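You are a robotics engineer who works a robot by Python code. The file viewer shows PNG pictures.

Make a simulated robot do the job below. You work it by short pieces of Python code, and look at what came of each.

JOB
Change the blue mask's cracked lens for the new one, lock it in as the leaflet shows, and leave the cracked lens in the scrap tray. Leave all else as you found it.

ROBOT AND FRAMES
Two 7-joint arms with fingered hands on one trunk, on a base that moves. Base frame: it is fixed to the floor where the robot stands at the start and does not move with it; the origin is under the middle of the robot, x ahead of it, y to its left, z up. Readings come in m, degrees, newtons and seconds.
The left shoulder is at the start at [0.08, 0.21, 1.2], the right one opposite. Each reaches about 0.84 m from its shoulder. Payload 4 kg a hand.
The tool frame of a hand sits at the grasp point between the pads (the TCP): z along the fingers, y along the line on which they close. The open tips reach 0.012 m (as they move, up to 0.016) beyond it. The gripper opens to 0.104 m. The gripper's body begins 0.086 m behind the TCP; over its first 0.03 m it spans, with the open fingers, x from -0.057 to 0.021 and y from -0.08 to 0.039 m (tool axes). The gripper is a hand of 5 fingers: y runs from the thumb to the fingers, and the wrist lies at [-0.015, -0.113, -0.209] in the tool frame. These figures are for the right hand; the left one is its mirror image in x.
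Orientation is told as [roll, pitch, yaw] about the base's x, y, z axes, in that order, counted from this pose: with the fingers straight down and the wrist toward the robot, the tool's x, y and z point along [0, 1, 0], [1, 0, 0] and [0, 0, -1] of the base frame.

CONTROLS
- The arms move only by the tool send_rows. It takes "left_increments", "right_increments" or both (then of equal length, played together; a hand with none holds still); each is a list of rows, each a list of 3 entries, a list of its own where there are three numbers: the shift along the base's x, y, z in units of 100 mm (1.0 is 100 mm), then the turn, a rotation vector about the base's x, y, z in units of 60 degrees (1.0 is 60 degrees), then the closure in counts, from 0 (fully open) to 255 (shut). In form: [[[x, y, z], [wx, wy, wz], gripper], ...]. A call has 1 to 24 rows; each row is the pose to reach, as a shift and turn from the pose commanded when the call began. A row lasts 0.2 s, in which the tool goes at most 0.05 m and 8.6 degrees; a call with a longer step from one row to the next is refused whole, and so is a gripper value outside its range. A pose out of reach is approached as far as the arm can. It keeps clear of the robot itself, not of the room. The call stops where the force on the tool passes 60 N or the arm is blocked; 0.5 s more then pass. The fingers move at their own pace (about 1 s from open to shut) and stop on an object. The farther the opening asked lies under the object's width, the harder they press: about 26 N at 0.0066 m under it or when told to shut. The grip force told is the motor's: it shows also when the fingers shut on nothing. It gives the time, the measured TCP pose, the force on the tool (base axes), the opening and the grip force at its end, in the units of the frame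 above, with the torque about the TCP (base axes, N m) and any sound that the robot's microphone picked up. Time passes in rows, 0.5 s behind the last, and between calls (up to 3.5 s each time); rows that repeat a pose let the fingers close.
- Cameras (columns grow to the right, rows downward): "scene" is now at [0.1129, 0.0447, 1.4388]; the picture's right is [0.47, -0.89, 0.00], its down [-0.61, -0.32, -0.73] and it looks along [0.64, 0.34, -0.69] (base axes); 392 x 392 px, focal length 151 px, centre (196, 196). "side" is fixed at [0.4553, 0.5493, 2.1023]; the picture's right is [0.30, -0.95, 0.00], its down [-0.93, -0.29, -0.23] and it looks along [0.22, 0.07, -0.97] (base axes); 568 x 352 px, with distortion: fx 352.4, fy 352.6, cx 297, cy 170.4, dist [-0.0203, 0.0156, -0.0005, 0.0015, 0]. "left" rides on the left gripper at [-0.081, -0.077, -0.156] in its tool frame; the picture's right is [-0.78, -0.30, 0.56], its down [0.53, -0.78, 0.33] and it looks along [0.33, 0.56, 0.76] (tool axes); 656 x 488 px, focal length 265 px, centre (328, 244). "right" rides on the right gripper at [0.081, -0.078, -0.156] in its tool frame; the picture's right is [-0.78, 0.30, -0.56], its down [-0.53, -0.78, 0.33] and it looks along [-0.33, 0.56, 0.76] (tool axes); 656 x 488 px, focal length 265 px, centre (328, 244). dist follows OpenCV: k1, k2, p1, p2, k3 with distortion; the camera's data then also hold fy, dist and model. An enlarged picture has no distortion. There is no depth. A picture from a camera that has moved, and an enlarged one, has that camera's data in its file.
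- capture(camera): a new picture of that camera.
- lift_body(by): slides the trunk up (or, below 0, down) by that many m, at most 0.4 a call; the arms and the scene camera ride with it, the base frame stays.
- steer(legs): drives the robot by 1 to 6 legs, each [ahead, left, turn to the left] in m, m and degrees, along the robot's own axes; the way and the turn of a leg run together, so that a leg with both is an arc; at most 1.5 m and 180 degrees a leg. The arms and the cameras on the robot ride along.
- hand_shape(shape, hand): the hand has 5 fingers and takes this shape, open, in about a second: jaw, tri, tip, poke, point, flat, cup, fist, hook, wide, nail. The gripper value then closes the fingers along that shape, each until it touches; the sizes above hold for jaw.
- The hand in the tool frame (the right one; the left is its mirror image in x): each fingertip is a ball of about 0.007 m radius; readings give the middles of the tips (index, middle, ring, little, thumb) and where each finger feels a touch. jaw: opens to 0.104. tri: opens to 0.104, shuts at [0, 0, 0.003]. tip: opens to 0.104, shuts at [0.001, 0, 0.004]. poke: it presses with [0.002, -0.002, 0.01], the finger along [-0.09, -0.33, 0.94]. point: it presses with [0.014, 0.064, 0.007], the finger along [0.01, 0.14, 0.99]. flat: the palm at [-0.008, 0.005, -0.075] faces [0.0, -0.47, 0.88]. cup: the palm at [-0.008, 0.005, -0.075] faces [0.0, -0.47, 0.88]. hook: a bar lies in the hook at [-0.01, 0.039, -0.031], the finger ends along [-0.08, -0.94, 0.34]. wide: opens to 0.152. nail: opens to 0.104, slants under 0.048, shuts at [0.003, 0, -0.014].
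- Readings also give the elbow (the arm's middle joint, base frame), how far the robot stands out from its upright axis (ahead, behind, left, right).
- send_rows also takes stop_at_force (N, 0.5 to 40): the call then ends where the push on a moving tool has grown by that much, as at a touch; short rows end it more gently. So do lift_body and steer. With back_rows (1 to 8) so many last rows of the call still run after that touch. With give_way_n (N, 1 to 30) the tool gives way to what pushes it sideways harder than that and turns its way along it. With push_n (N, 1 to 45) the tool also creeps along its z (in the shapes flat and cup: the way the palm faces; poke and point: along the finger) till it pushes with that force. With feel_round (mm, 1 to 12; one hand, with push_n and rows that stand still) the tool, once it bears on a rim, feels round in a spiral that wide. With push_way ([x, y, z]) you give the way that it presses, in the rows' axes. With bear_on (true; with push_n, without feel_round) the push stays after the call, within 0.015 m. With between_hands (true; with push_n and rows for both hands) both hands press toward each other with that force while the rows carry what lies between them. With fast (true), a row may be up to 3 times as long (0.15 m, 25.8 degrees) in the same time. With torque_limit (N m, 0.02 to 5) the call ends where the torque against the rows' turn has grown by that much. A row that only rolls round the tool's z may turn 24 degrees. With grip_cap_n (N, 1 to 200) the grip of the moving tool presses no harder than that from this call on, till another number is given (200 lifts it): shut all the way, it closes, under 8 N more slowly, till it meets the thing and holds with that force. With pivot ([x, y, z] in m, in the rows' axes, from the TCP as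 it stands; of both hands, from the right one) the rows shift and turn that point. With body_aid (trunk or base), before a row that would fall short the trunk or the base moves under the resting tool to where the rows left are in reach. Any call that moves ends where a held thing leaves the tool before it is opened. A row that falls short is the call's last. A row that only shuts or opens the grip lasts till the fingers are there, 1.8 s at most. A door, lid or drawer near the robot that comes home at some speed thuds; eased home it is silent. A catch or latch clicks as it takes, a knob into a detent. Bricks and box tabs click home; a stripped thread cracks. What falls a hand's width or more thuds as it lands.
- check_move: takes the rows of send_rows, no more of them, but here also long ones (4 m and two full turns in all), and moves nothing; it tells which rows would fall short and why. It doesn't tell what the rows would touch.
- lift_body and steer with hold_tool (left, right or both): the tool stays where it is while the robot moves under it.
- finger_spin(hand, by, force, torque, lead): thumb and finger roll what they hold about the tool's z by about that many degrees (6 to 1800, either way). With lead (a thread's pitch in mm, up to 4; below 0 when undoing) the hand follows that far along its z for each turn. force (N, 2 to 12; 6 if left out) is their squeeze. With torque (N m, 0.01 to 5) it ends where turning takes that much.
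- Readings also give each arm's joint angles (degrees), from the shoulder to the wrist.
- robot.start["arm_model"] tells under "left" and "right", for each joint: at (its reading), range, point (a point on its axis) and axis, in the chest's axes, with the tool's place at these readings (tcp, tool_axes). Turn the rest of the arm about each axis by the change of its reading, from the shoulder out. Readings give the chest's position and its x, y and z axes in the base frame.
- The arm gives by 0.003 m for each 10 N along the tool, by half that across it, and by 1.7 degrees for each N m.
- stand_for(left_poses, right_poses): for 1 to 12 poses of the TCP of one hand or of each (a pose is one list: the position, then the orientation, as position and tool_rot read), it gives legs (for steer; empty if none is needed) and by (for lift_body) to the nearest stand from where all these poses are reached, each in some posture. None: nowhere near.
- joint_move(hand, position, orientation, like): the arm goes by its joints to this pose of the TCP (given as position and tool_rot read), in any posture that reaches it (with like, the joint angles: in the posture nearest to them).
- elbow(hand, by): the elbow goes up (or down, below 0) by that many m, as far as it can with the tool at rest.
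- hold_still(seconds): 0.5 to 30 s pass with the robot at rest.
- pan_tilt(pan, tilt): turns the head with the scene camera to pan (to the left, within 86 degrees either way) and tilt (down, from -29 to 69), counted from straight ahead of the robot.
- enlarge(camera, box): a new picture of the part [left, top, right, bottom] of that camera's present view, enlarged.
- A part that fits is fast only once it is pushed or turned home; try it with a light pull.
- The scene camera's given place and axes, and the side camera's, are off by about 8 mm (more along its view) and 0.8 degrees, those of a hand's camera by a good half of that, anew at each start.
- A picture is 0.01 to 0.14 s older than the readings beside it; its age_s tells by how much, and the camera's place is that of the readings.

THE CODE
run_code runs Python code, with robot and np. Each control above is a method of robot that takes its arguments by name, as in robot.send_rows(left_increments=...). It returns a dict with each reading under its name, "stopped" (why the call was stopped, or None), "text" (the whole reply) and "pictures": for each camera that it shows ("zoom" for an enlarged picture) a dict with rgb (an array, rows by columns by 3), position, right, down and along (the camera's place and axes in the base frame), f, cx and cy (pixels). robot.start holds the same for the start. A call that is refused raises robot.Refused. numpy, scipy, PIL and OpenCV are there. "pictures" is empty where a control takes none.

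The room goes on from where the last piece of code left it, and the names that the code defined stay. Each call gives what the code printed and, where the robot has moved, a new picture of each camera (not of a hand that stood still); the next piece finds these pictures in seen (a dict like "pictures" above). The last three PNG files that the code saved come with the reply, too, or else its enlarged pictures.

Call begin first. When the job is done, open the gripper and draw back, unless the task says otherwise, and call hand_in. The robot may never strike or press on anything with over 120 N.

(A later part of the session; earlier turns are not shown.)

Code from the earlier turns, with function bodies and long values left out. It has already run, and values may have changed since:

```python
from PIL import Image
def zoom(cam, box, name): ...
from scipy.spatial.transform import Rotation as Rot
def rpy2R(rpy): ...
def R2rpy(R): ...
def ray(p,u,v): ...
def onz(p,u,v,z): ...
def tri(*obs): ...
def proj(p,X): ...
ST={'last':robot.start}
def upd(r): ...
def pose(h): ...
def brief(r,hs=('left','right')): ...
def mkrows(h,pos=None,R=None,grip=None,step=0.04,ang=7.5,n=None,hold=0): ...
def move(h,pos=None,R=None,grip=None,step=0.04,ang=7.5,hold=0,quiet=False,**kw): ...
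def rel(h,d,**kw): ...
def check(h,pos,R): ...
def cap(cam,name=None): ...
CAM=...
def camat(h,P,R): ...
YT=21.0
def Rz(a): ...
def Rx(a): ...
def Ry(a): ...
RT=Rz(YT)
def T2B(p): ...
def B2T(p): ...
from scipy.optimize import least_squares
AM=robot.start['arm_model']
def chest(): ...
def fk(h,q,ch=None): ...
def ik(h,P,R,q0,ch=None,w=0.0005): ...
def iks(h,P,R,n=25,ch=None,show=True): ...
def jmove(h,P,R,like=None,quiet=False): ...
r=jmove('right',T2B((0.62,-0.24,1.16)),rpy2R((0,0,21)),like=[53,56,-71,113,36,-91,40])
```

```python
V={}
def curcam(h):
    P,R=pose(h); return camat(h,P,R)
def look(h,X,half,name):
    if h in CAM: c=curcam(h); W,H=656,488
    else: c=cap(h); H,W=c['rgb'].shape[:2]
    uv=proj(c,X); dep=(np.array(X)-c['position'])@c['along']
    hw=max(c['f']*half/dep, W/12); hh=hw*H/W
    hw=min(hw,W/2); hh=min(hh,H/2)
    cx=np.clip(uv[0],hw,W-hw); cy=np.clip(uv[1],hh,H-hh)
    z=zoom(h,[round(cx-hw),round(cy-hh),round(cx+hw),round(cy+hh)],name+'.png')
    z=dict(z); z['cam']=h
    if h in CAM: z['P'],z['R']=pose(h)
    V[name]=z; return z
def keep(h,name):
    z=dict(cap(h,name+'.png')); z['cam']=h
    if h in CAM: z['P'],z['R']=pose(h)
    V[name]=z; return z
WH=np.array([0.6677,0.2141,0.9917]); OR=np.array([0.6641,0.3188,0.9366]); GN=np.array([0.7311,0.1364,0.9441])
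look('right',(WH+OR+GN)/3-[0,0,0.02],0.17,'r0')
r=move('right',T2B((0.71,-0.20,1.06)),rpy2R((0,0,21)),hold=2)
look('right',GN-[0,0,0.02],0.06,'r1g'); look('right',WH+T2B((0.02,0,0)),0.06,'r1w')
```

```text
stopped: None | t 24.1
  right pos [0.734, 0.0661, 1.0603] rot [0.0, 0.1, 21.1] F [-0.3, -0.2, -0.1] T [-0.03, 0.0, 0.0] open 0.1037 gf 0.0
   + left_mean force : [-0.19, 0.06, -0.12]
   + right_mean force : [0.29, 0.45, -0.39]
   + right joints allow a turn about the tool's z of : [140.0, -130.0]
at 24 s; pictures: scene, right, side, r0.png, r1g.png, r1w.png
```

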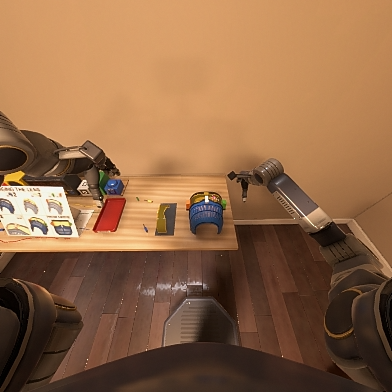

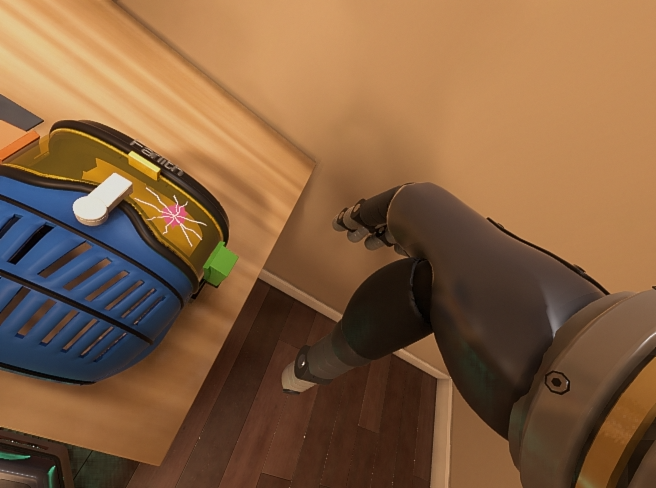

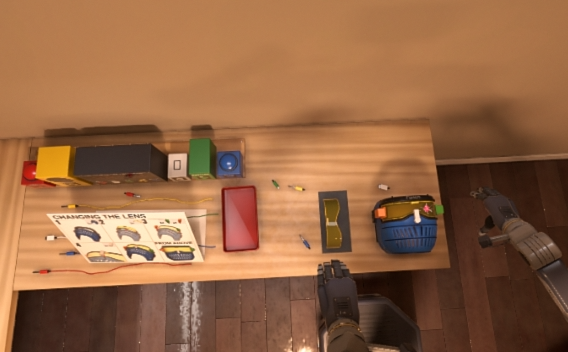

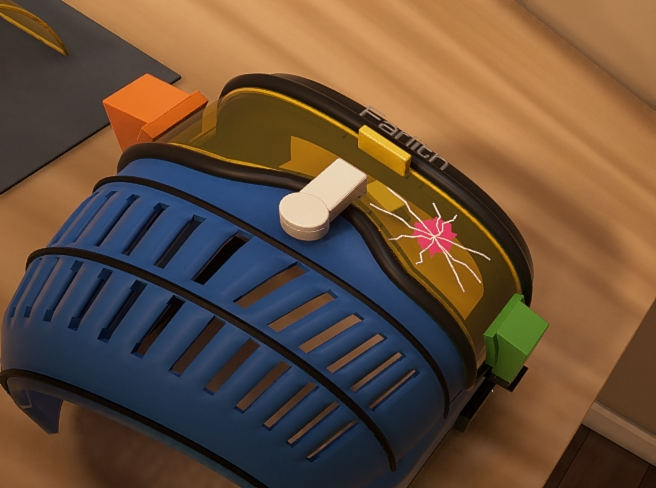

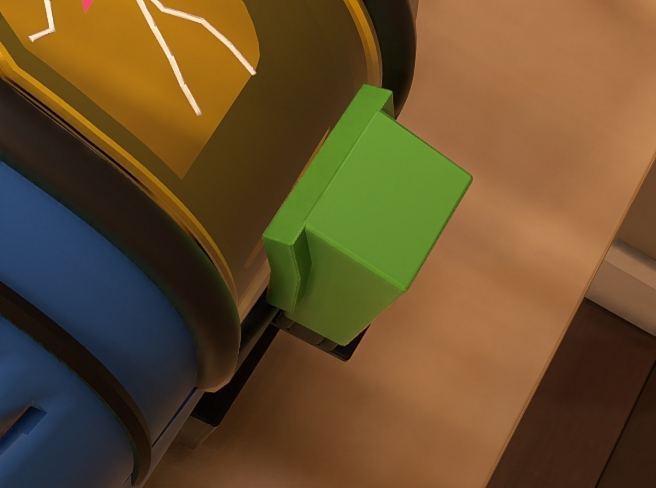

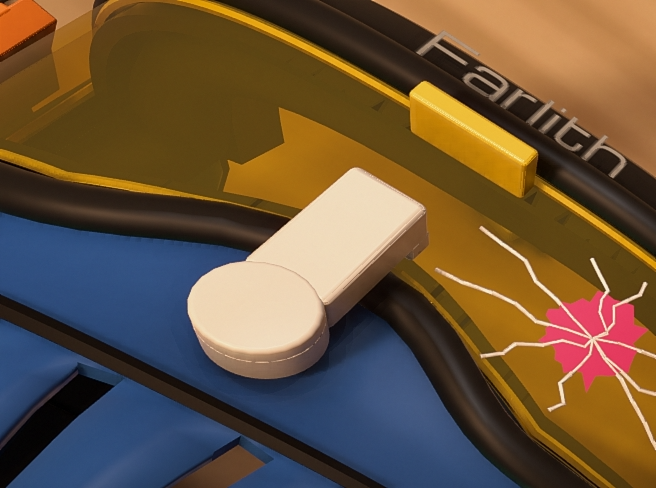

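```python
def RTr(rpy): return RT@rpy2R(rpy)
def viewpose(h,X,rpy,px,d):
    R=RTr(rpy); c=CAM[h]; dr=c['right']*(px[0]-328)/265.2+c['down']*(px[1]-244)/265.2+c['along']; dr/=np.linalg.norm(dr)
    P=np.array(X)-R@(c['p']+d*dr); print('tcp T',B2T(P),'cam T',B2T(P+R@c['p'])); return P,R
print(B2T(WH),B2T(OR),B2T(GN))
for rpy,px in [((0,-30,80),(260,130)),((0,-30,60),(200,150)),((0,-40,70),(230,170))]:
    P,R=viewpose('right',GN,rpy,px,0.30); check('right',P,R)
```

```text
[ 0.7001 -0.0394  0.9917] [0.7342 0.0596 0.9366] [ 0.7314 -0.1347  0.9441]
tcp T [ 0.8111 -0.2962  0.9155] cam T [ 0.7056 -0.4258  1.0117]
right hand would fall short: row 5, 6 (row 5: joint 4 at its end (1 is at the shoulder); short by 0.023 m and 10.0 degrees; no clear posture reaches the last pose from here; it does with the base 0.071 m ahead and -0.071 to the left and the trunk moved by -0.3; with body_aid the robot looks for a place from which the rows are in reach)
right fingertips at the last pose, as now bent (base frame): [[0.848, 0.065, 0.943], [0.865, 0.069, 0.942], [0.882, 0.07, 0.946], [0.899, 0.062, 0.961], [0.873, -0.034, 0.885]]
tcp T [ 0.7905 -0.313   0.9626] cam T [ 0.647  -0.3987  1.0588]
right hand would fall short: row 5 (row 5: joint 4 at its end (1 is at the shoulder); short by 0.014 m and 5.0 degrees; the last pose is in reach with the trunk moved by -0.1 m; with body_aid the robot looks for a place from which the rows are in reach)
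right fingertips at the last pose, as now bent (base frame): [[0.853, 0.044, 0.99], [0.87, 0.043, 0.989], [0.886, 0.038, 0.993], [0.899, 0.024, 1.008], [0.843, -0.057, 0.932]]
tcp T [ 0.7889 -0.2949  0.9409] cam T [ 0.6576 -0.4178  1.0103]
right hand would fall short: row 5, 6 (row 5: joint 4 at its end (1 is at the shoulder); short by 0.005 m and 2.0 degrees; the last pose is in reach with the trunk moved by -0.25 m; with body_aid the robot looks for a place from which the rows are in reach)
right fingertips at the last pose, as now bent (base frame): [[0.836, 0.055, 0.977], [0.853, 0.056, 0.976], [0.87, 0.054, 0.979], [0.885, 0.04, 0.993], [0.843, -0.035, 0.902]]
at 24 s; pictures: scene, side
```

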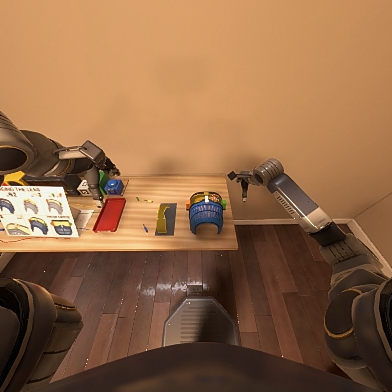

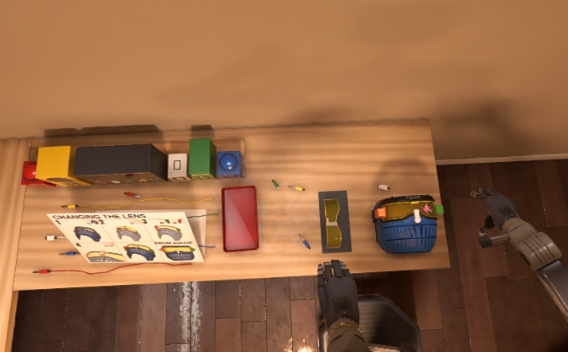

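```python
r=move('right',T2B((0.63,-0.30,1.12)),RTr((0,-15,40)))
r=upd(robot.steer(legs=[[0.09,0.0,0]])); brief(r)
r=upd(robot.lift_body(by=-0.06)); brief(r)
P,R=viewpose('right',GN,(0,-35,75),(250,140),0.31); check('right',P,R)
```

```text
stopped: None | t 25.8
  right pos [0.6966, -0.0535, 1.119] rot [0.0, -15.2, 60.7] F [0.5, 1.0, -0.7] T [0.04, -0.03, 0.0] open 0.1037 gf 0.0
   + right joints allow a turn about the tool's z of : [110.0, -150.0]
stopped: None | t 27.5
  left pos [0.4902, 0.4574, 1.2814] rot [0.2, 0.1, 21.1] F [-1.4, -0.4, 0.2] T [0.02, 0.0, 0.01] open 0.1039 gf 0.1
  right pos [0.7812, -0.0211, 1.1195] rot [0.1, -15.0, 60.6] F [-0.5, -1.0, 0.2] T [0.01, -0.02, -0.04] open 0.1037 gf 0.1
stopped: None | t 28.8
  left pos [0.4891, 0.4569, 1.2223] rot [0.2, 0.0, 21.1] F [-0.1, 0.2, -0.2] T [0.0, -0.01, -0.01] open 0.1039 gf 0.0
  right pos [0.7793, -0.0214, 1.0583] rot [0.0, -15.0, 60.6] F [-0.2, -0.6, 0.3] T [-0.02, -0.01, -0.01] open 0.1037 gf 0.0
tcp T [ 0.799  -0.3075  0.9186] cam T [ 0.6805 -0.435   1.0018]
right hand would fall short: row 3 (row 3: joint 4 at its end (1 is at the shoulder); short by 0.01 m and 2.0 degrees; the last pose is in reach with the trunk moved by -0.05 m; with body_aid the robot looks for a place from which the rows are in reach)
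right fingertips at the last pose, as now bent (base frame): [[0.845, 0.049, 0.951], [0.862, 0.052, 0.95], [0.879, 0.052, 0.954], [0.896, 0.041, 0.968], [0.862, -0.046, 0.884]]
at 29 s; pictures: scene, right, left, side
```

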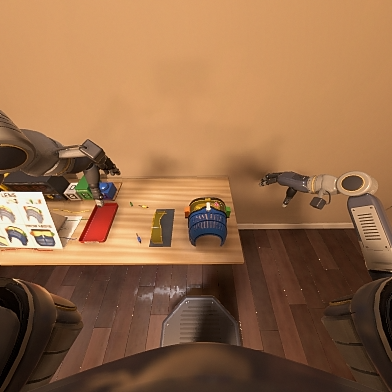

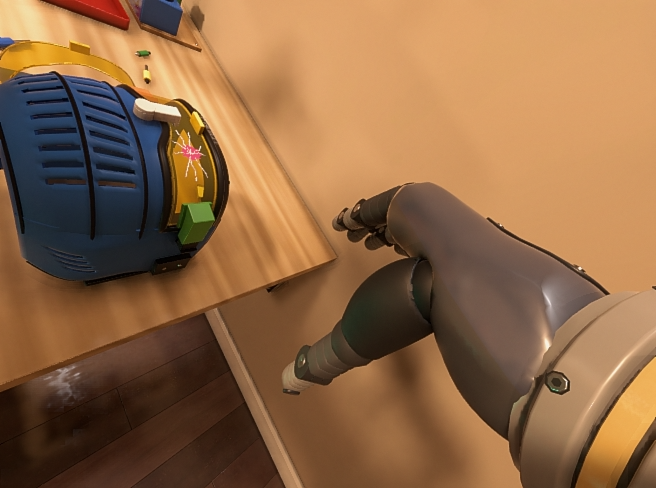

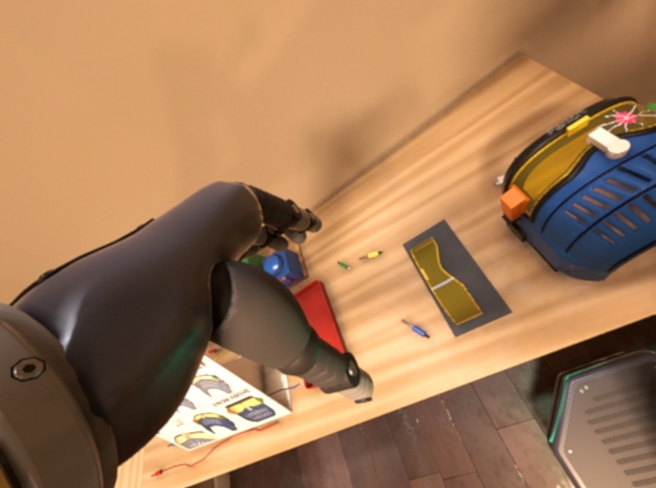

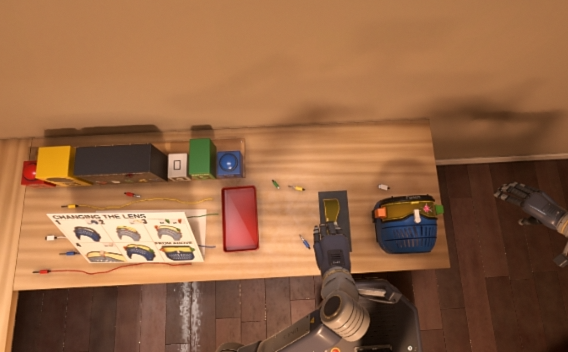

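```python
look('right',GN-[0,0,0.03],0.07,'r2g'); look('right',WH+T2B((0.02,0,0)),0.06,'r2w')
P,R=viewpose('right',GN,(0,-38,72),(230,140),0.30); 
r=move('right',P+[0,0,0.01]-T2B((0.02,0,0)),R,hold=2)
look('right',GN-[0,0,0.03],0.07,'r3g'); look('right',WH+T2B((0.02,0,0)),0.06,'r3w')
def montage(names,out,cols=2):
    ims=[V[n]['rgb'] if isinstance(n,str) else n for n in names]
    H=max(i.shape[0] for i in ims); W=max(i.shape[1] for i in ims); rows=-(-len(ims)//cols)
    M=np.zeros((rows*H,cols*W,3),np.uint8)
    for k,i in enumerate(ims): M[(k//cols)*H:(k//cols)*H+i.shape[0],(k%cols)*W:(k%cols)*W+i.shape[1]]=i
    Image.fromarray(M).save(out)
```

```text
tcp T [ 0.8078 -0.3009  0.9211] cam T [ 0.6816 -0.4259  0.996 ]
stopped: None | t 30.9
  right pos [0.8445, 0.0028, 0.9321] rot [0.0, -38.2, 93.0] F [0.0, 0.6, -0.4] T [0.02, -0.03, -0.05] open 0.1037 gf 0.0
   + left_mean force : [-0.22, 0.17, -0.28]
   + right_mean force : [-0.36, -0.17, 0.0]
   + right joints allow a turn about the tool's z of : [230.0, 0.0]
at 31 s; pictures: scene, right, side, r2w.png, r3g.png, r3w.png
```

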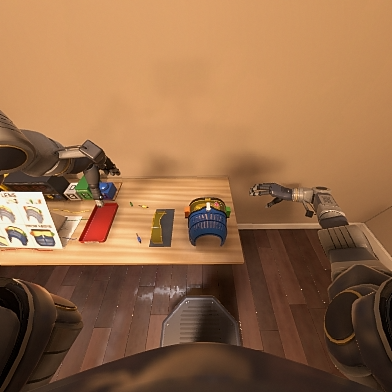

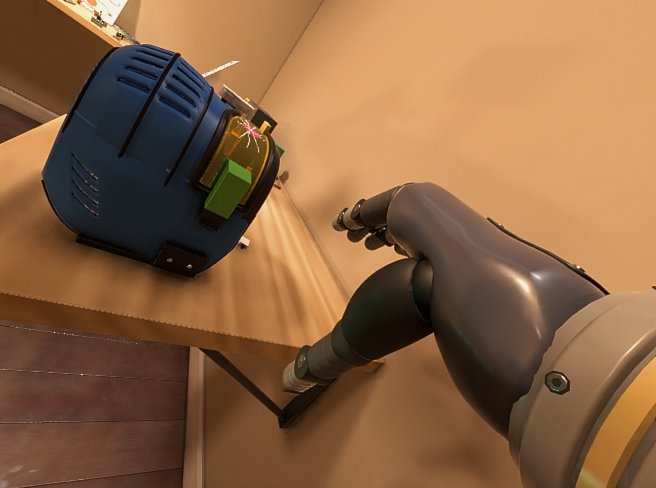

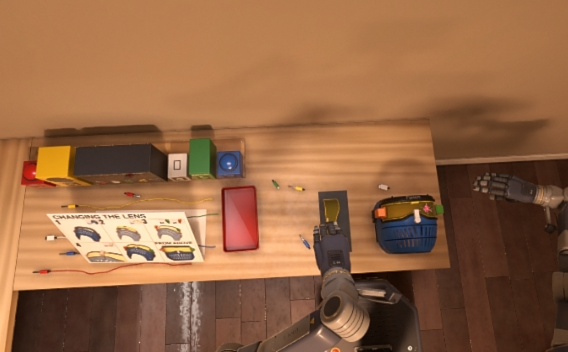

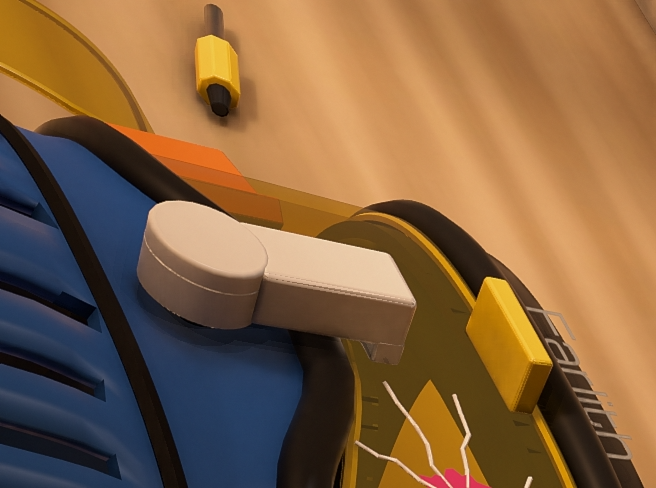

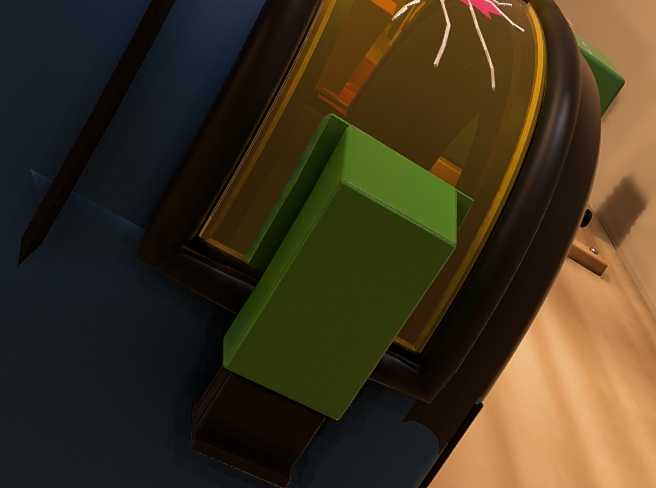

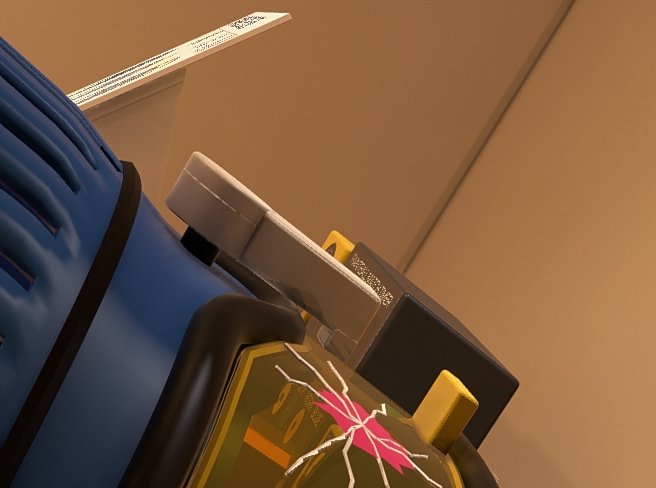

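View /workdir/runs/start0/r2g.png

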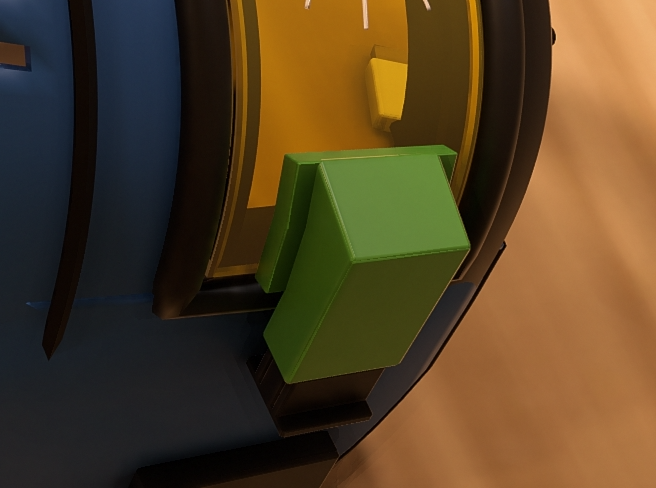

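```python
OBS={
'g_if':{'r1g':(382,111),'r2g':(438,154),'r3g':(457,190)},
'g_of':{'r1g':(473,178),'r2g':(470,248),'r3g':(457,246),'r0':(549,325)},
'g_on':{'r1g':(405,290),'r2g':(353,262),'r3g':(343,181),'r0':(524,359)},
'g_in':{'r1g':(304,226),'r2g':(320,160),'r3g':(350,126)},
'g_bon':{'r1g':(345,346),'r2g':(288,384),'r3g':(224,368)},
'g_bof':{'r2g':(401,364),'r3g':(336,420)},
'g_lin':{'r1g':(263,234),'r2g':(285,154),'r3g':(330,113)},
'g_lif':{'r1g':(364,85),'r2g':(443,146)},
'g_lof':{'r1g':(391,91),'r2g':(457,153),'r3g':(474,200)},
'w_fl':{'r1w':(356,167),'r2w':(391,253),'r0':(339,158)},
'w_fr':{'r1w':(427,208),'r2w':(416,301),'r0':(366,177)},
'cA':{'r1w':(482,228),'r2w':(385,382),'r3w':(287,344),'r0':(387,187)},
'cB':{'r1w':(437,271),'r2w':(357,443),'r3w':(276,366),'r0':(371,205)},
'cE':{'r1w':(593,259),'r2w':(455,395),'r3w':(329,361),'r0':(435,203)},
'cH':{'r1g':(255,74),'r3g':(493,90),'r2g':(366,27),'r0':(480,284)},
'cI':{'r1g':(198,114),'r3g':(436,66),'r2g':(307,7),'r0':(462,291)},
}
CAL={'left':np.zeros(6),'right':np.zeros(6)}
def corr(z,cal=None):
    h=z['cam']
    if h not in CAL: return z
    c=CAL[h] if cal is None else cal[h]
    R=z['R']; dR=R@Rot.from_rotvec(c[3:]).as_matrix()@R.T
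    o=dict(z); o['position']=np.array(z['position'])+R@c[:3]
    for k in ('right','down','along'): o[k]=dR@np.array(z[k])
    return o
def TR(obs,cal=None):
    return tri(*[(corr(V[n],cal),*uv) for n,uv in obs.items()])
for k,o in OBS.items():
    X,e=TR(o); print(k,B2T(X),e)
def BA(OBS,hands):
    def unpack(x):
        cal={h:CAL[h].copy() for h in CAL}
        for i,h in enumerate(hands): cal[h]=x[6*i:6*i+6]
        return cal
    def res(x):
        cal=unpack(x); out=[]
        for k,o in OBS.items():
            rs=[ray(corr(V[n],cal),*uv) for n,uv in o.items()]
            A=sum(np.eye(3)-np.outer(d,d) for _,d in rs); b=sum((np.eye(3)-np.outer(d,d))@p for p,d in rs)
            X=np.linalg.solve(A,b)
            for p,d in rs: out+=list((np.eye(3)-np.outer(d,d))@(X-p)/0.0007)
        for i in range(len(hands)): out+=list(x[6*i:6*i+3]/0.003*1.5)+list(x[6*i+3:6*i+6]/np.radians(0.3)*1.5)
        return np.array(out)
    s=least_squares(res,np.zeros(6*len(hands)),x_scale=0.001)
    return unpack(s.x)
cal=BA(OBS,['right']); print(cal['right'][:3],np.degrees(cal['right'][3:]))
for k,o in OBS.items():
    X,e=TR(o,cal); print(k,B2T(X),e)
```

```text
g_if [ 0.7514 -0.1285  0.9393] [0.0024, 0.0009, 0.0016]
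g_of [ 0.7519 -0.1495  0.9339] [0.0021, 0.0012, 0.0018, 0.0013]
g_on [ 0.7263 -0.1495  0.9331] [0.003, 0.0006, 0.0018, 0.0009]
g_in [ 0.7263 -0.1283  0.9388] [0.0024, 0.0006, 0.0018]
g_bon [ 0.727  -0.1494  0.8854] [0.0026, 0.0006, 0.0021]
g_bof [ 0.7507 -0.1498  0.886 ] [0.001, 0.001]
g_lin [ 0.722  -0.1241  0.9371] [0.0026, 0.0016, 0.0014]
g_lif [ 0.7572 -0.1234  0.9346] [0.0014, 0.0014]
g_lof [ 0.7558 -0.1281  0.9391] [0.0023, 0.0009, 0.0016]
w_fl [ 0.7359 -0.0342  0.992 ] [0.0013, 0.0019, 0.0007]
w_fr [ 0.7356 -0.0472  0.9921] [0.0018, 0.0018, 0.0007]
cA [ 0.7349 -0.0526  0.9787] [0.0104, 0.0052, 0.0143, 0.0091]
cB [ 0.7308 -0.0514  0.9679] [0.0067, 0.0072, 0.0082, 0.0062]
cE [ 0.7388 -0.0716  0.9863] [0.01, 0.0065, 0.0153, 0.009]
cH [ 0.7421 -0.1092  0.9561] [0.0012, 0.0077, 0.0044, 0.0025]
cI [ 0.7321 -0.1045  0.9543] [0.0013, 0.0055, 0.0042, 0.0012]
[-0.006  -0.0018  0.0134] [-0.7841 -0.4991 -0.4088]
g_if [ 0.7543 -0.136   0.9343] [0.0011, 0.0008, 0.0005]
g_of [ 0.7541 -0.157   0.9291] [0.0012, 0.0013, 0.0007, 0.0016]
g_on [ 0.7293 -0.157   0.9279] [0.0009, 0.0017, 0.0012, 0.003]
g_in [ 0.7299 -0.1359  0.9335] [0.0014, 0.001, 0.0006]
g_bon [ 0.731  -0.1569  0.8829] [0.0012, 0.0008, 0.0004]
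g_bof [ 0.7561 -0.1564  0.8835] [0.0007, 0.0007]
g_lin [ 0.7258 -0.1318  0.9319] [0.0014, 0.0003, 0.0013]
g_lif [ 0.7577 -0.1315  0.9318] [0.001, 0.001]
g_lof [ 0.7585 -0.1356  0.9342] [0.0012, 0.0008, 0.0004]
w_fl [ 0.7357 -0.044   0.9857] [0.0009, 0.0015, 0.0008]
w_fr [ 0.7355 -0.0566  0.9859] [0.0007, 0.0015, 0.0012]
cA [ 0.7373 -0.0611  0.9714] [0.0068, 0.0029, 0.0104, 0.0066]
cB [ 0.7332 -0.0601  0.961 ] [0.0036, 0.0053, 0.0047, 0.0036]
cE [ 0.7411 -0.0797  0.9788] [0.0066, 0.0061, 0.0119, 0.007]
cH [ 0.7444 -0.1173  0.9501] [0.0041, 0.0103, 0.0028, 0.0045]
cI [ 0.7346 -0.1127  0.9483] [0.004, 0.0084, 0.0034, 0.0033]
at 31 s; pictures: none, as the robot has not moved
```

```python
OBS['cA']={'r1w':(482,228),'r2w':(455,395),'r3w':(329,361),'r0':(387,187)}
OBS['cB']={'r1w':(437,271),'r2w':(385,382),'r3w':(287,344),'r0':(371,205)}
OBS['cC']={'r1w':(482,356),'r2w':(357,443),'r3w':(276,366),'r0':(389,239)}
OBS['cE']={'r1w':(593,259),'r2w':(529,477),'r3w':(383,405),'r0':(435,203)}
for k in ('cH','cI'): OBS[k].pop('r2g')
del OBS['g_lif'],OBS['g_lin']
cal=BA(OBS,['right']); print(cal['right'][:3],np.degrees(cal['right'][3:]))
for k,o in OBS.items():
    X,e=TR(o,cal); print(k,B2T(X),e, TR(o)[1])
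```

```text
[-0.005 -0.003  0.003] [-0.5737 -0.1873 -0.224 ]
g_if [ 0.7533 -0.134   0.9388] [0.0003, 0.0004, 0.0002] [0.0024, 0.0009, 0.0016]
g_of [ 0.7536 -0.155   0.9334] [0.0005, 0.0005, 0.0002, 0.0009] [0.0021, 0.0012, 0.0018, 0.0013]
g_on [ 0.7281 -0.155   0.9324] [0.0009, 0.0007, 0.0004, 0.0019] [0.003, 0.0006, 0.0018, 0.0009]
g_in [ 0.7283 -0.1338  0.9382] [0.0004, 0.0005, 0.0003] [0.0024, 0.0006, 0.0018]
g_bon [ 0.7294 -0.1549  0.8858] [0.0002, 0.0003, 0.0003] [0.0026, 0.0006, 0.0021]
g_bof [ 0.7546 -0.1542  0.886 ] [0.0007, 0.0007] [0.001, 0.001]
g_lof [ 0.7577 -0.1335  0.9387] [0.0002, 0.0002, 0.0001] [0.0023, 0.0009, 0.0016]
w_fl [ 0.7355 -0.0403  0.9918] [0.0003, 0.0002, 0.0002] [0.0013, 0.0019, 0.0007]
w_fr [ 0.7353 -0.0532  0.9919] [0.0004, 0.0002, 0.0006] [0.0018, 0.0018, 0.0007]
cA [ 0.7418 -0.0585  0.9776] [0.0029, 0.0032, 0.0083, 0.0029] [0.0054, 0.0027, 0.0109, 0.0042]
cB [ 0.731  -0.0574  0.9748] [0.0019, 0.002, 0.0058, 0.0022] [0.0044, 0.0008, 0.0083, 0.0035]
cE [ 0.7496 -0.078   0.9777] [0.0027, 0.0028, 0.0068, 0.0028] [0.0049, 0.0029, 0.0091, 0.004]
cH [ 0.7448 -0.1154  0.9549] [0.0044, 0.0087, 0.0044] [0.0027, 0.0063, 0.0037]
cI [ 0.7348 -0.111   0.9524] [0.004, 0.0068, 0.0029] [0.0021, 0.0042, 0.0021]
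cC [ 0.7243 -0.0719  0.9701] [0.0003, 0.0019, 0.0014, 0.0013] [0.0022, 0.0017, 0.0034, 0.0024]
at 31 s; pictures: none, as the robot has not moved
```

```python
for k in ['cA','cB','cC','cE','cH','cI']: OBS.pop(k,None)
cal=BA(OBS,['right']); print(cal['right'][:3],np.degrees(cal['right'][3:]))
for k,o in OBS.items():
    X,e=TR(o,cal); print(k,B2T(X),e)
CAL.update(cal)
r=move('right',T2B((0.68,-0.32,1.10)),RTr((0,0,10)))
print(ST['last']['left_joint angles'])
P,R=T2B((0.71,0.13,1.07)),RTr((0,0,0))
check('left',P,R)
r=move('left',P,R,hold=2); print(r['left_joint angles'])
OR=T2B((0.74,0.05,0.935)); GN=T2B((0.741,-0.145,0.935)); WH=T2B((0.72,-0.047,0.99))
look('left',OR-[0,0,0.02],0.06,'l1o'); look('left',WH+T2B((0.01,0,0)),0.06,'l1w')
```

```text
[-0.0033 -0.0038  0.0003] [-0.2438  0.0429  0.0321]
g_if [ 0.7519 -0.1319  0.9376] [0.0003, 0.0004, 0.0002]
g_of [ 0.7522 -0.1529  0.932 ] [0.0005, 0.0004, 0.0003, 0.0006]
g_on [ 0.7264 -0.1528  0.9312] [0.0011, 0.0002, 0.0005, 0.0017]
g_in [ 0.7267 -0.1317  0.9371] [0.0001, 0.0002, 0.0001]
g_bon [ 0.7274 -0.1528  0.8838] [0.0004, 0.0002, 0.0002]
g_bof [ 0.7525 -0.1528  0.8843] [0.0004, 0.0004]
g_lof [ 0.7564 -0.1315  0.9375] [0.0002, 0.0004, 0.0002]
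w_fl [ 0.7351 -0.0368  0.9906] [0.0003, 0.0003, 0.0004]
w_fr [ 0.7349 -0.0499  0.9907] [0.0007, 0.0003, 0.0005]
stopped: None | t 33.6
  right pos [0.7487, -0.0547, 1.0991] rot [0.3, 0.2, 31.1] F [0.2, 0.0, -0.1] T [0.02, 0.01, 0.02] open 0.1037 gf 0.1
   + right joints allow a turn about the tool's z of : [140.0, -180.0]
[71.2, 91.1, -52.8, 122.5, 82.1, -97.1, 47.6]
every row is in reach
left fingertips at the last pose, as now bent (base frame): [[0.671, 0.394, 1.066], [0.666, 0.41, 1.065], [0.661, 0.426, 1.069], [0.653, 0.439, 1.088], [0.56, 0.357, 1.067]]
stopped: None | t 36.1
  left pos [0.6142, 0.3791, 1.0696] rot [0.2, 0.0, 21.1] F [0.4, 0.3, 0.0] T [-0.01, -0.01, 0.02] open 0.1039 gf 0.1
   + left_mean force : [0.07, 0.11, -0.1]
   + right_mean force : [-0.12, 0.07, 0.21]
   + left joints allow a turn about the tool's z of : [210.0, -120.0]
[44.0, 78.5, -85.9, 112.2, 46.7, -83.3, 66.7]
at 36 s; pictures: scene, right, left, side, l1o.png, l1w.png
```

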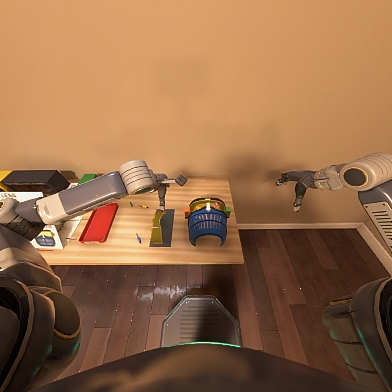

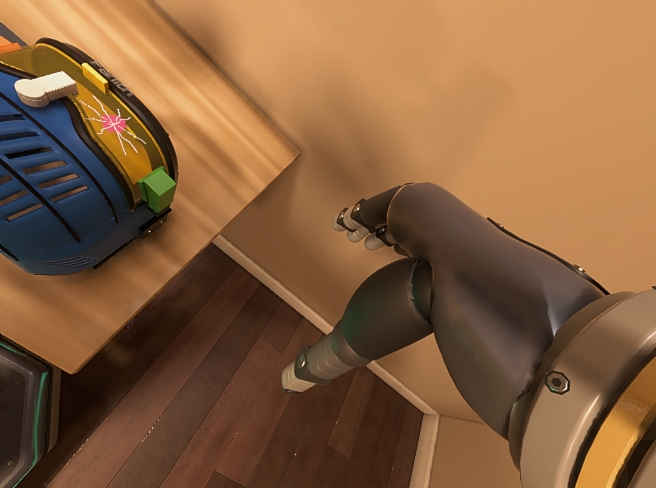

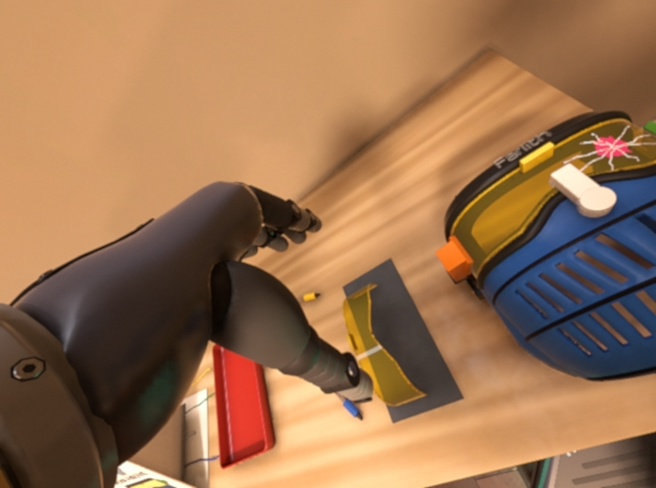

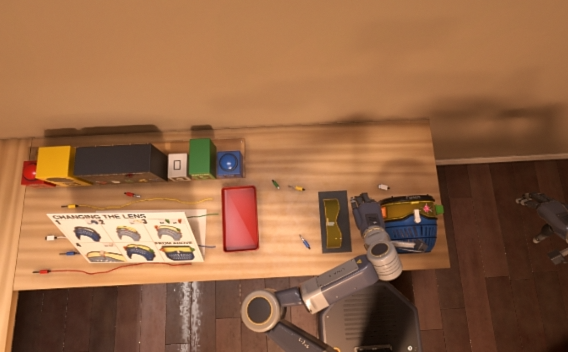

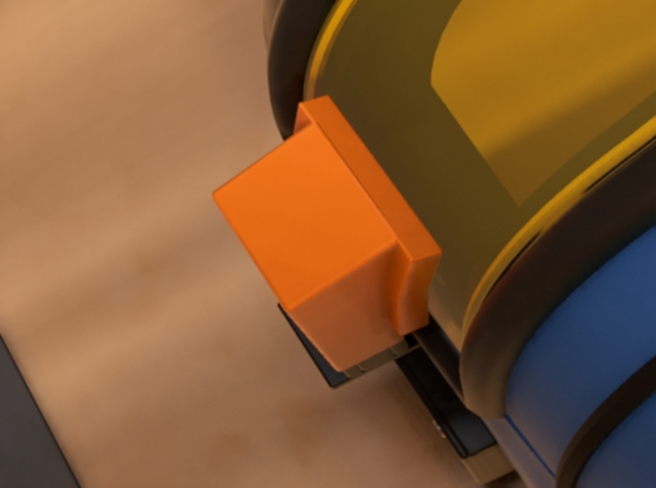

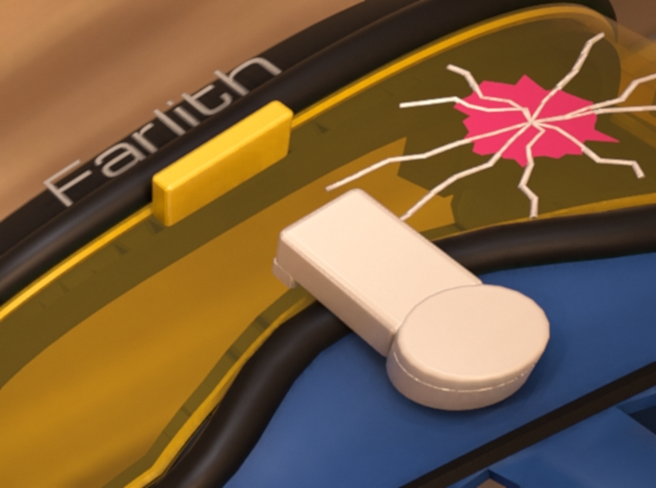

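```python
NL=T2B((0.73,0.20,0.84))
look('left',NL,0.13,'l1n')
r=move('left',T2B((0.70,0.30,1.03)),RTr((0,0,-25)),hold=2); print(r['left_joint angles'])
look('left',OR-[0,0,0.02],0.06,'l2o'); look('left',WH+T2B((0.01,0,0)),0.06,'l2w'); look('left',NL,0.13,'l2n')
montage(['l1n','l2n'],'m1.png')
montage(['l2o','l2w'],'m2.png')
```

```text
stopped: None | t 38.0
  left pos [0.5457, 0.5308, 1.0273] rot [-0.3, -0.1, -3.9] F [0.2, -0.2, -0.2] T [0.02, 0.0, 0.01] open 0.1039 gf 0.0
   + left_mean force : [0.22, 0.23, -0.13]
   + right_mean force : [-0.41, -0.09, -0.08]
   + left joints allow a turn about the tool's z of : [170.0, -160.0]
[78.7, 76.7, -90.8, 102.5, 78.1, -54.9, -1.8]
at 38 s; pictures: scene, left, side, l2n.png, m1.png, m2.png
```

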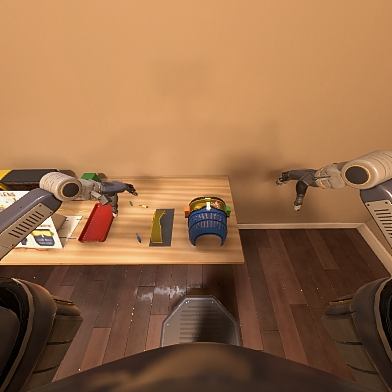

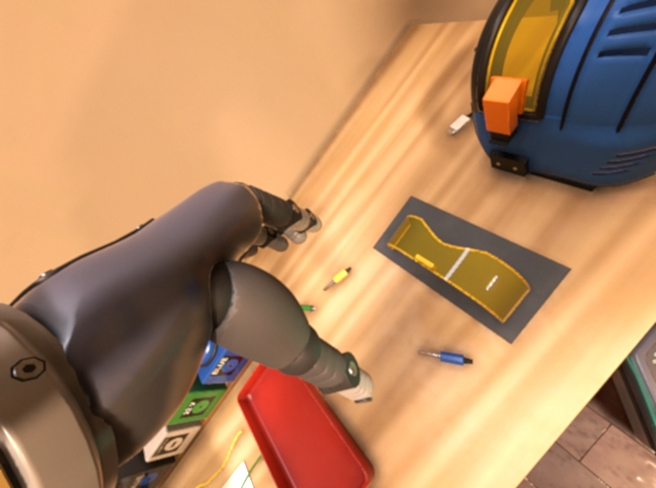

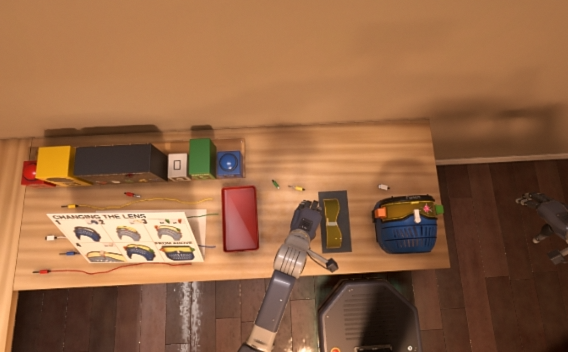

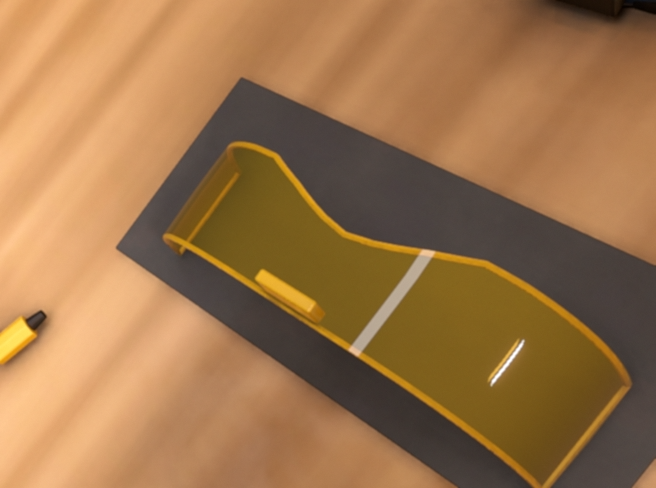

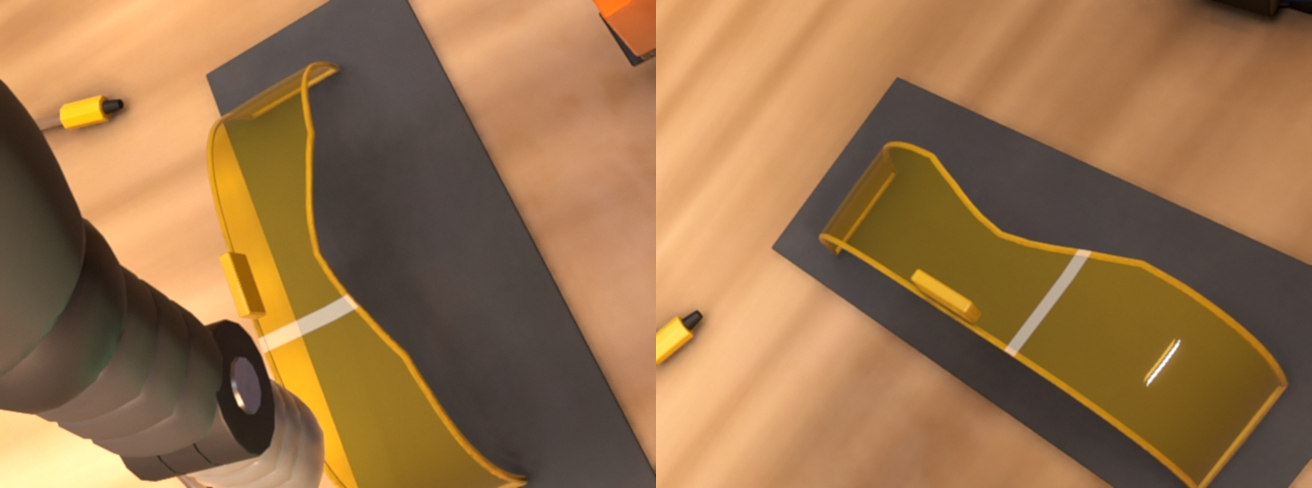

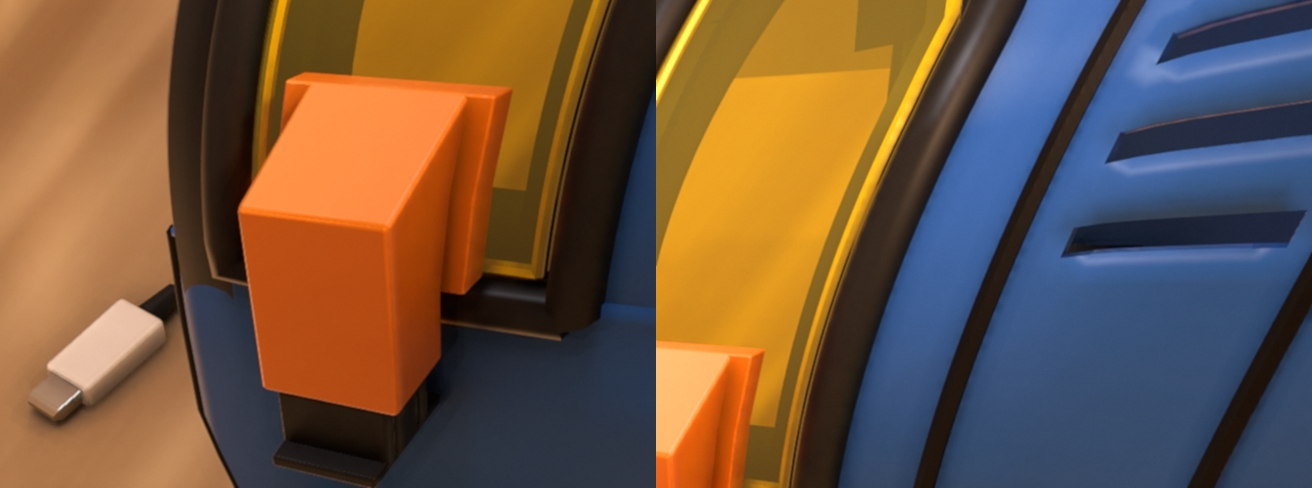

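```python
P,R=viewpose('left',T2B((0.735,0.0,0.96)),(0,-20,-70),(430,130),0.34)
r=move('left',P+[0,0,0.02],R,hold=2); print(r['left_joint angles'])
look('left',OR-[0,0,0.02],0.06,'l3o'); look('left',WH+T2B((0.01,0,0)),0.06,'l3w')
```

```text
tcp T [0.8081 0.2099 0.9927] cam T [0.6871 0.3002 1.1123]
stopped: None | t 40.0
  left pos [0.6788, 0.484, 1.015] rot [0.1, -19.9, -49.4] F [1.1, 0.6, 0.2] T [-0.04, 0.01, -0.04] open 0.1039 gf 0.0
   + left_mean force : [0.37, 0.17, 0.0]
   + right_mean force : [0.11, 0.24, 0.27]
   + left joints allow a turn about the tool's z of : [60.0, -50.0]
[48.8, 65.3, -72.8, 57.7, 114.5, -69.4, -75.9]
at 40 s; pictures: scene, left, side, l3o.png, l3w.png
```

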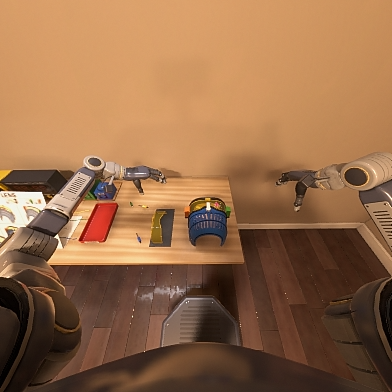

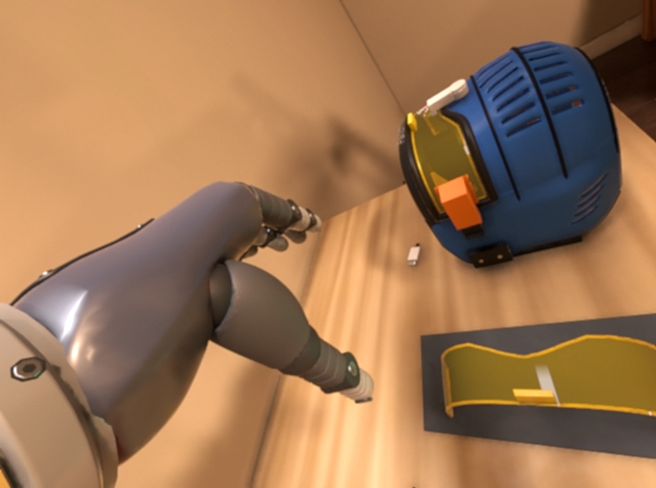

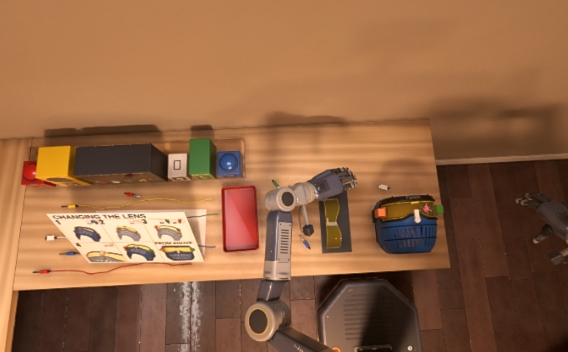

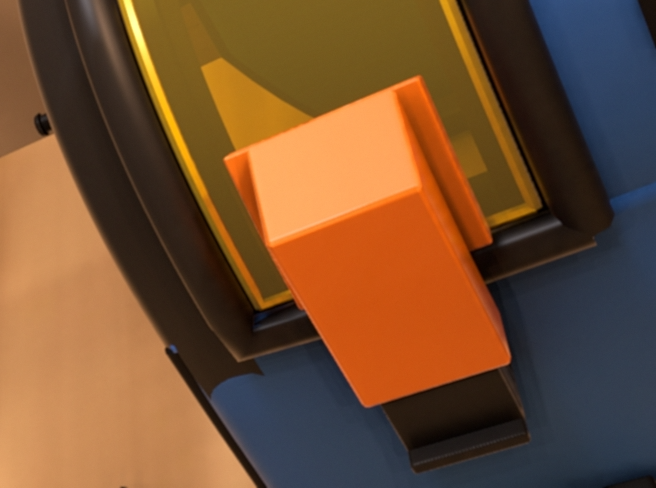

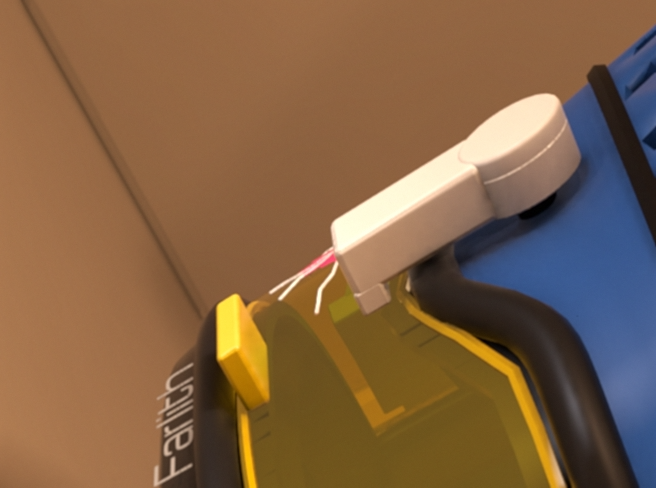

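```python
look('left',NL,0.13,'l3n')
OBS.update({
'o_if':{'l1o':(314,122),'l2o':(309,84),'l3o':(247,152)},
'o_in':{'l1o':(396,240),'l2o':(466,95),'l3o':(395,90)},
'o_of':{'l1o':(213,195),'l2o':(239,210),'l3o':(270,246),'r0':(148,73)},
'o_on':{'l1o':(287,310),'l2o':(388,228),'l3o':(420,187),'r0':(103,99)},
'o_bon':{'l1o':(339,372),'l2o':(397,415),'l3o':(511,363)},
'o_bof':{'l2o':(263,387),'l3o':(365,407)},
'o_lof':{'l1o':(301,103),'l2o':(286,82),'l3o':(223,159)},
'o_lon':{'l1o':(412,262),'l2o':(499,98),'l3o':(417,79)},
't_fl':{'r1w':(426,81),'r2w':(503,279),'l1w':(152,175),'l3w':(218,360)},
't_nl':{'r1w':(410,93),'r2w':(485,279),'l1w':(164,191),'l3w':(240,349)},
't_fr':{'r1w':(537,150),'r2w':(552,364),'l1w':(279,100),'l3w':(218,303),'r3w':(478,404)},
't_nr':{'r1w':(525,166),'r2w':(533,364),'l1w':(293,113),'l3w':(237,294),'r3w':(461,397)},
})
OBS['w_fl'].update({'l1w':(279,234),'l3w':(337,253)}); OBS['w_fr'].update({'l1w':(357,189),'l3w':(332,223)})
cal=BA(OBS,['right','left'])
for h in cal: print(h,cal[h][:3],np.degrees(cal[h][3:]))
for k,o in OBS.items():
    X,e=TR(o,cal); print(k,B2T(X),e)
```

```text
left [0.0038 0.0017 0.005 ] [-0.1563  0.306  -0.1975]
right [-0.0029 -0.0028  0.0014] [-0.0941  0.1548  0.2718]
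g_if [ 0.752  -0.1315  0.9367] [0.0002, 0.0004, 0.0002]
g_of [ 0.752  -0.1526  0.9312] [0.0006, 0.0004, 0.0004, 0.0007]
g_on [ 0.7264 -0.1523  0.9304] [0.0012, 0.0002, 0.0007, 0.002]
g_in [ 0.7268 -0.1312  0.9363] [0.0001, 0.0002, 0.0001]
g_bon [ 0.7273 -0.1521  0.8832] [0.0004, 0.0003, 0.0002]
g_bof [ 0.7522 -0.1524  0.8837] [0.0003, 0.0003]
g_lof [ 0.7564 -0.1311  0.9366] [0.0002, 0.0004, 0.0003]
w_fl [ 0.737  -0.0353  0.9877] [0.0001, 0.001, 0.0009, 0.0003, 0.0004]
w_fr [ 0.7368 -0.0485  0.9878] [0.0002, 0.0011, 0.0012, 0.0003, 0.0005]
o_if [0.753  0.0474 0.936 ] [0.0002, 0.0005, 0.0005]
o_in [0.7274 0.0477 0.9363] [0.0004, 0.0006, 0.0007]
o_of [0.753  0.0679 0.9302] [0.0006, 0.0005, 0.0004, 0.0004]
o_on [0.7278 0.068  0.9307] [0.0006, 0.0006, 0.0004, 0.0004]
o_bon [0.7276 0.0688 0.8839] [0.0003, 0.0006, 0.0004]
o_bof [0.7536 0.0676 0.8828] [0.0002, 0.0002]
o_lof [0.7571 0.0473 0.9363] [0.0002, 0.0003, 0.0002]
o_lon [0.7231 0.0475 0.9362] [0.0004, 0.0008, 0.0004]
t_fl [ 0.7633 -0.0298  0.9839] [0.0005, 0.0012, 0.0009, 0.0006]
t_nl [ 0.7592 -0.0297  0.9833] [0.0003, 0.0007, 0.0006, 0.0002]
t_fr [ 0.763  -0.0534  0.9844] [0.0002, 0.0006, 0.0003, 0.0005, 0.0005]
t_nr [ 0.7591 -0.0536  0.9835] [0.0002, 0.0005, 0.0002, 0.0003, 0.0003]
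at 40 s; pictures: l3n.png
```

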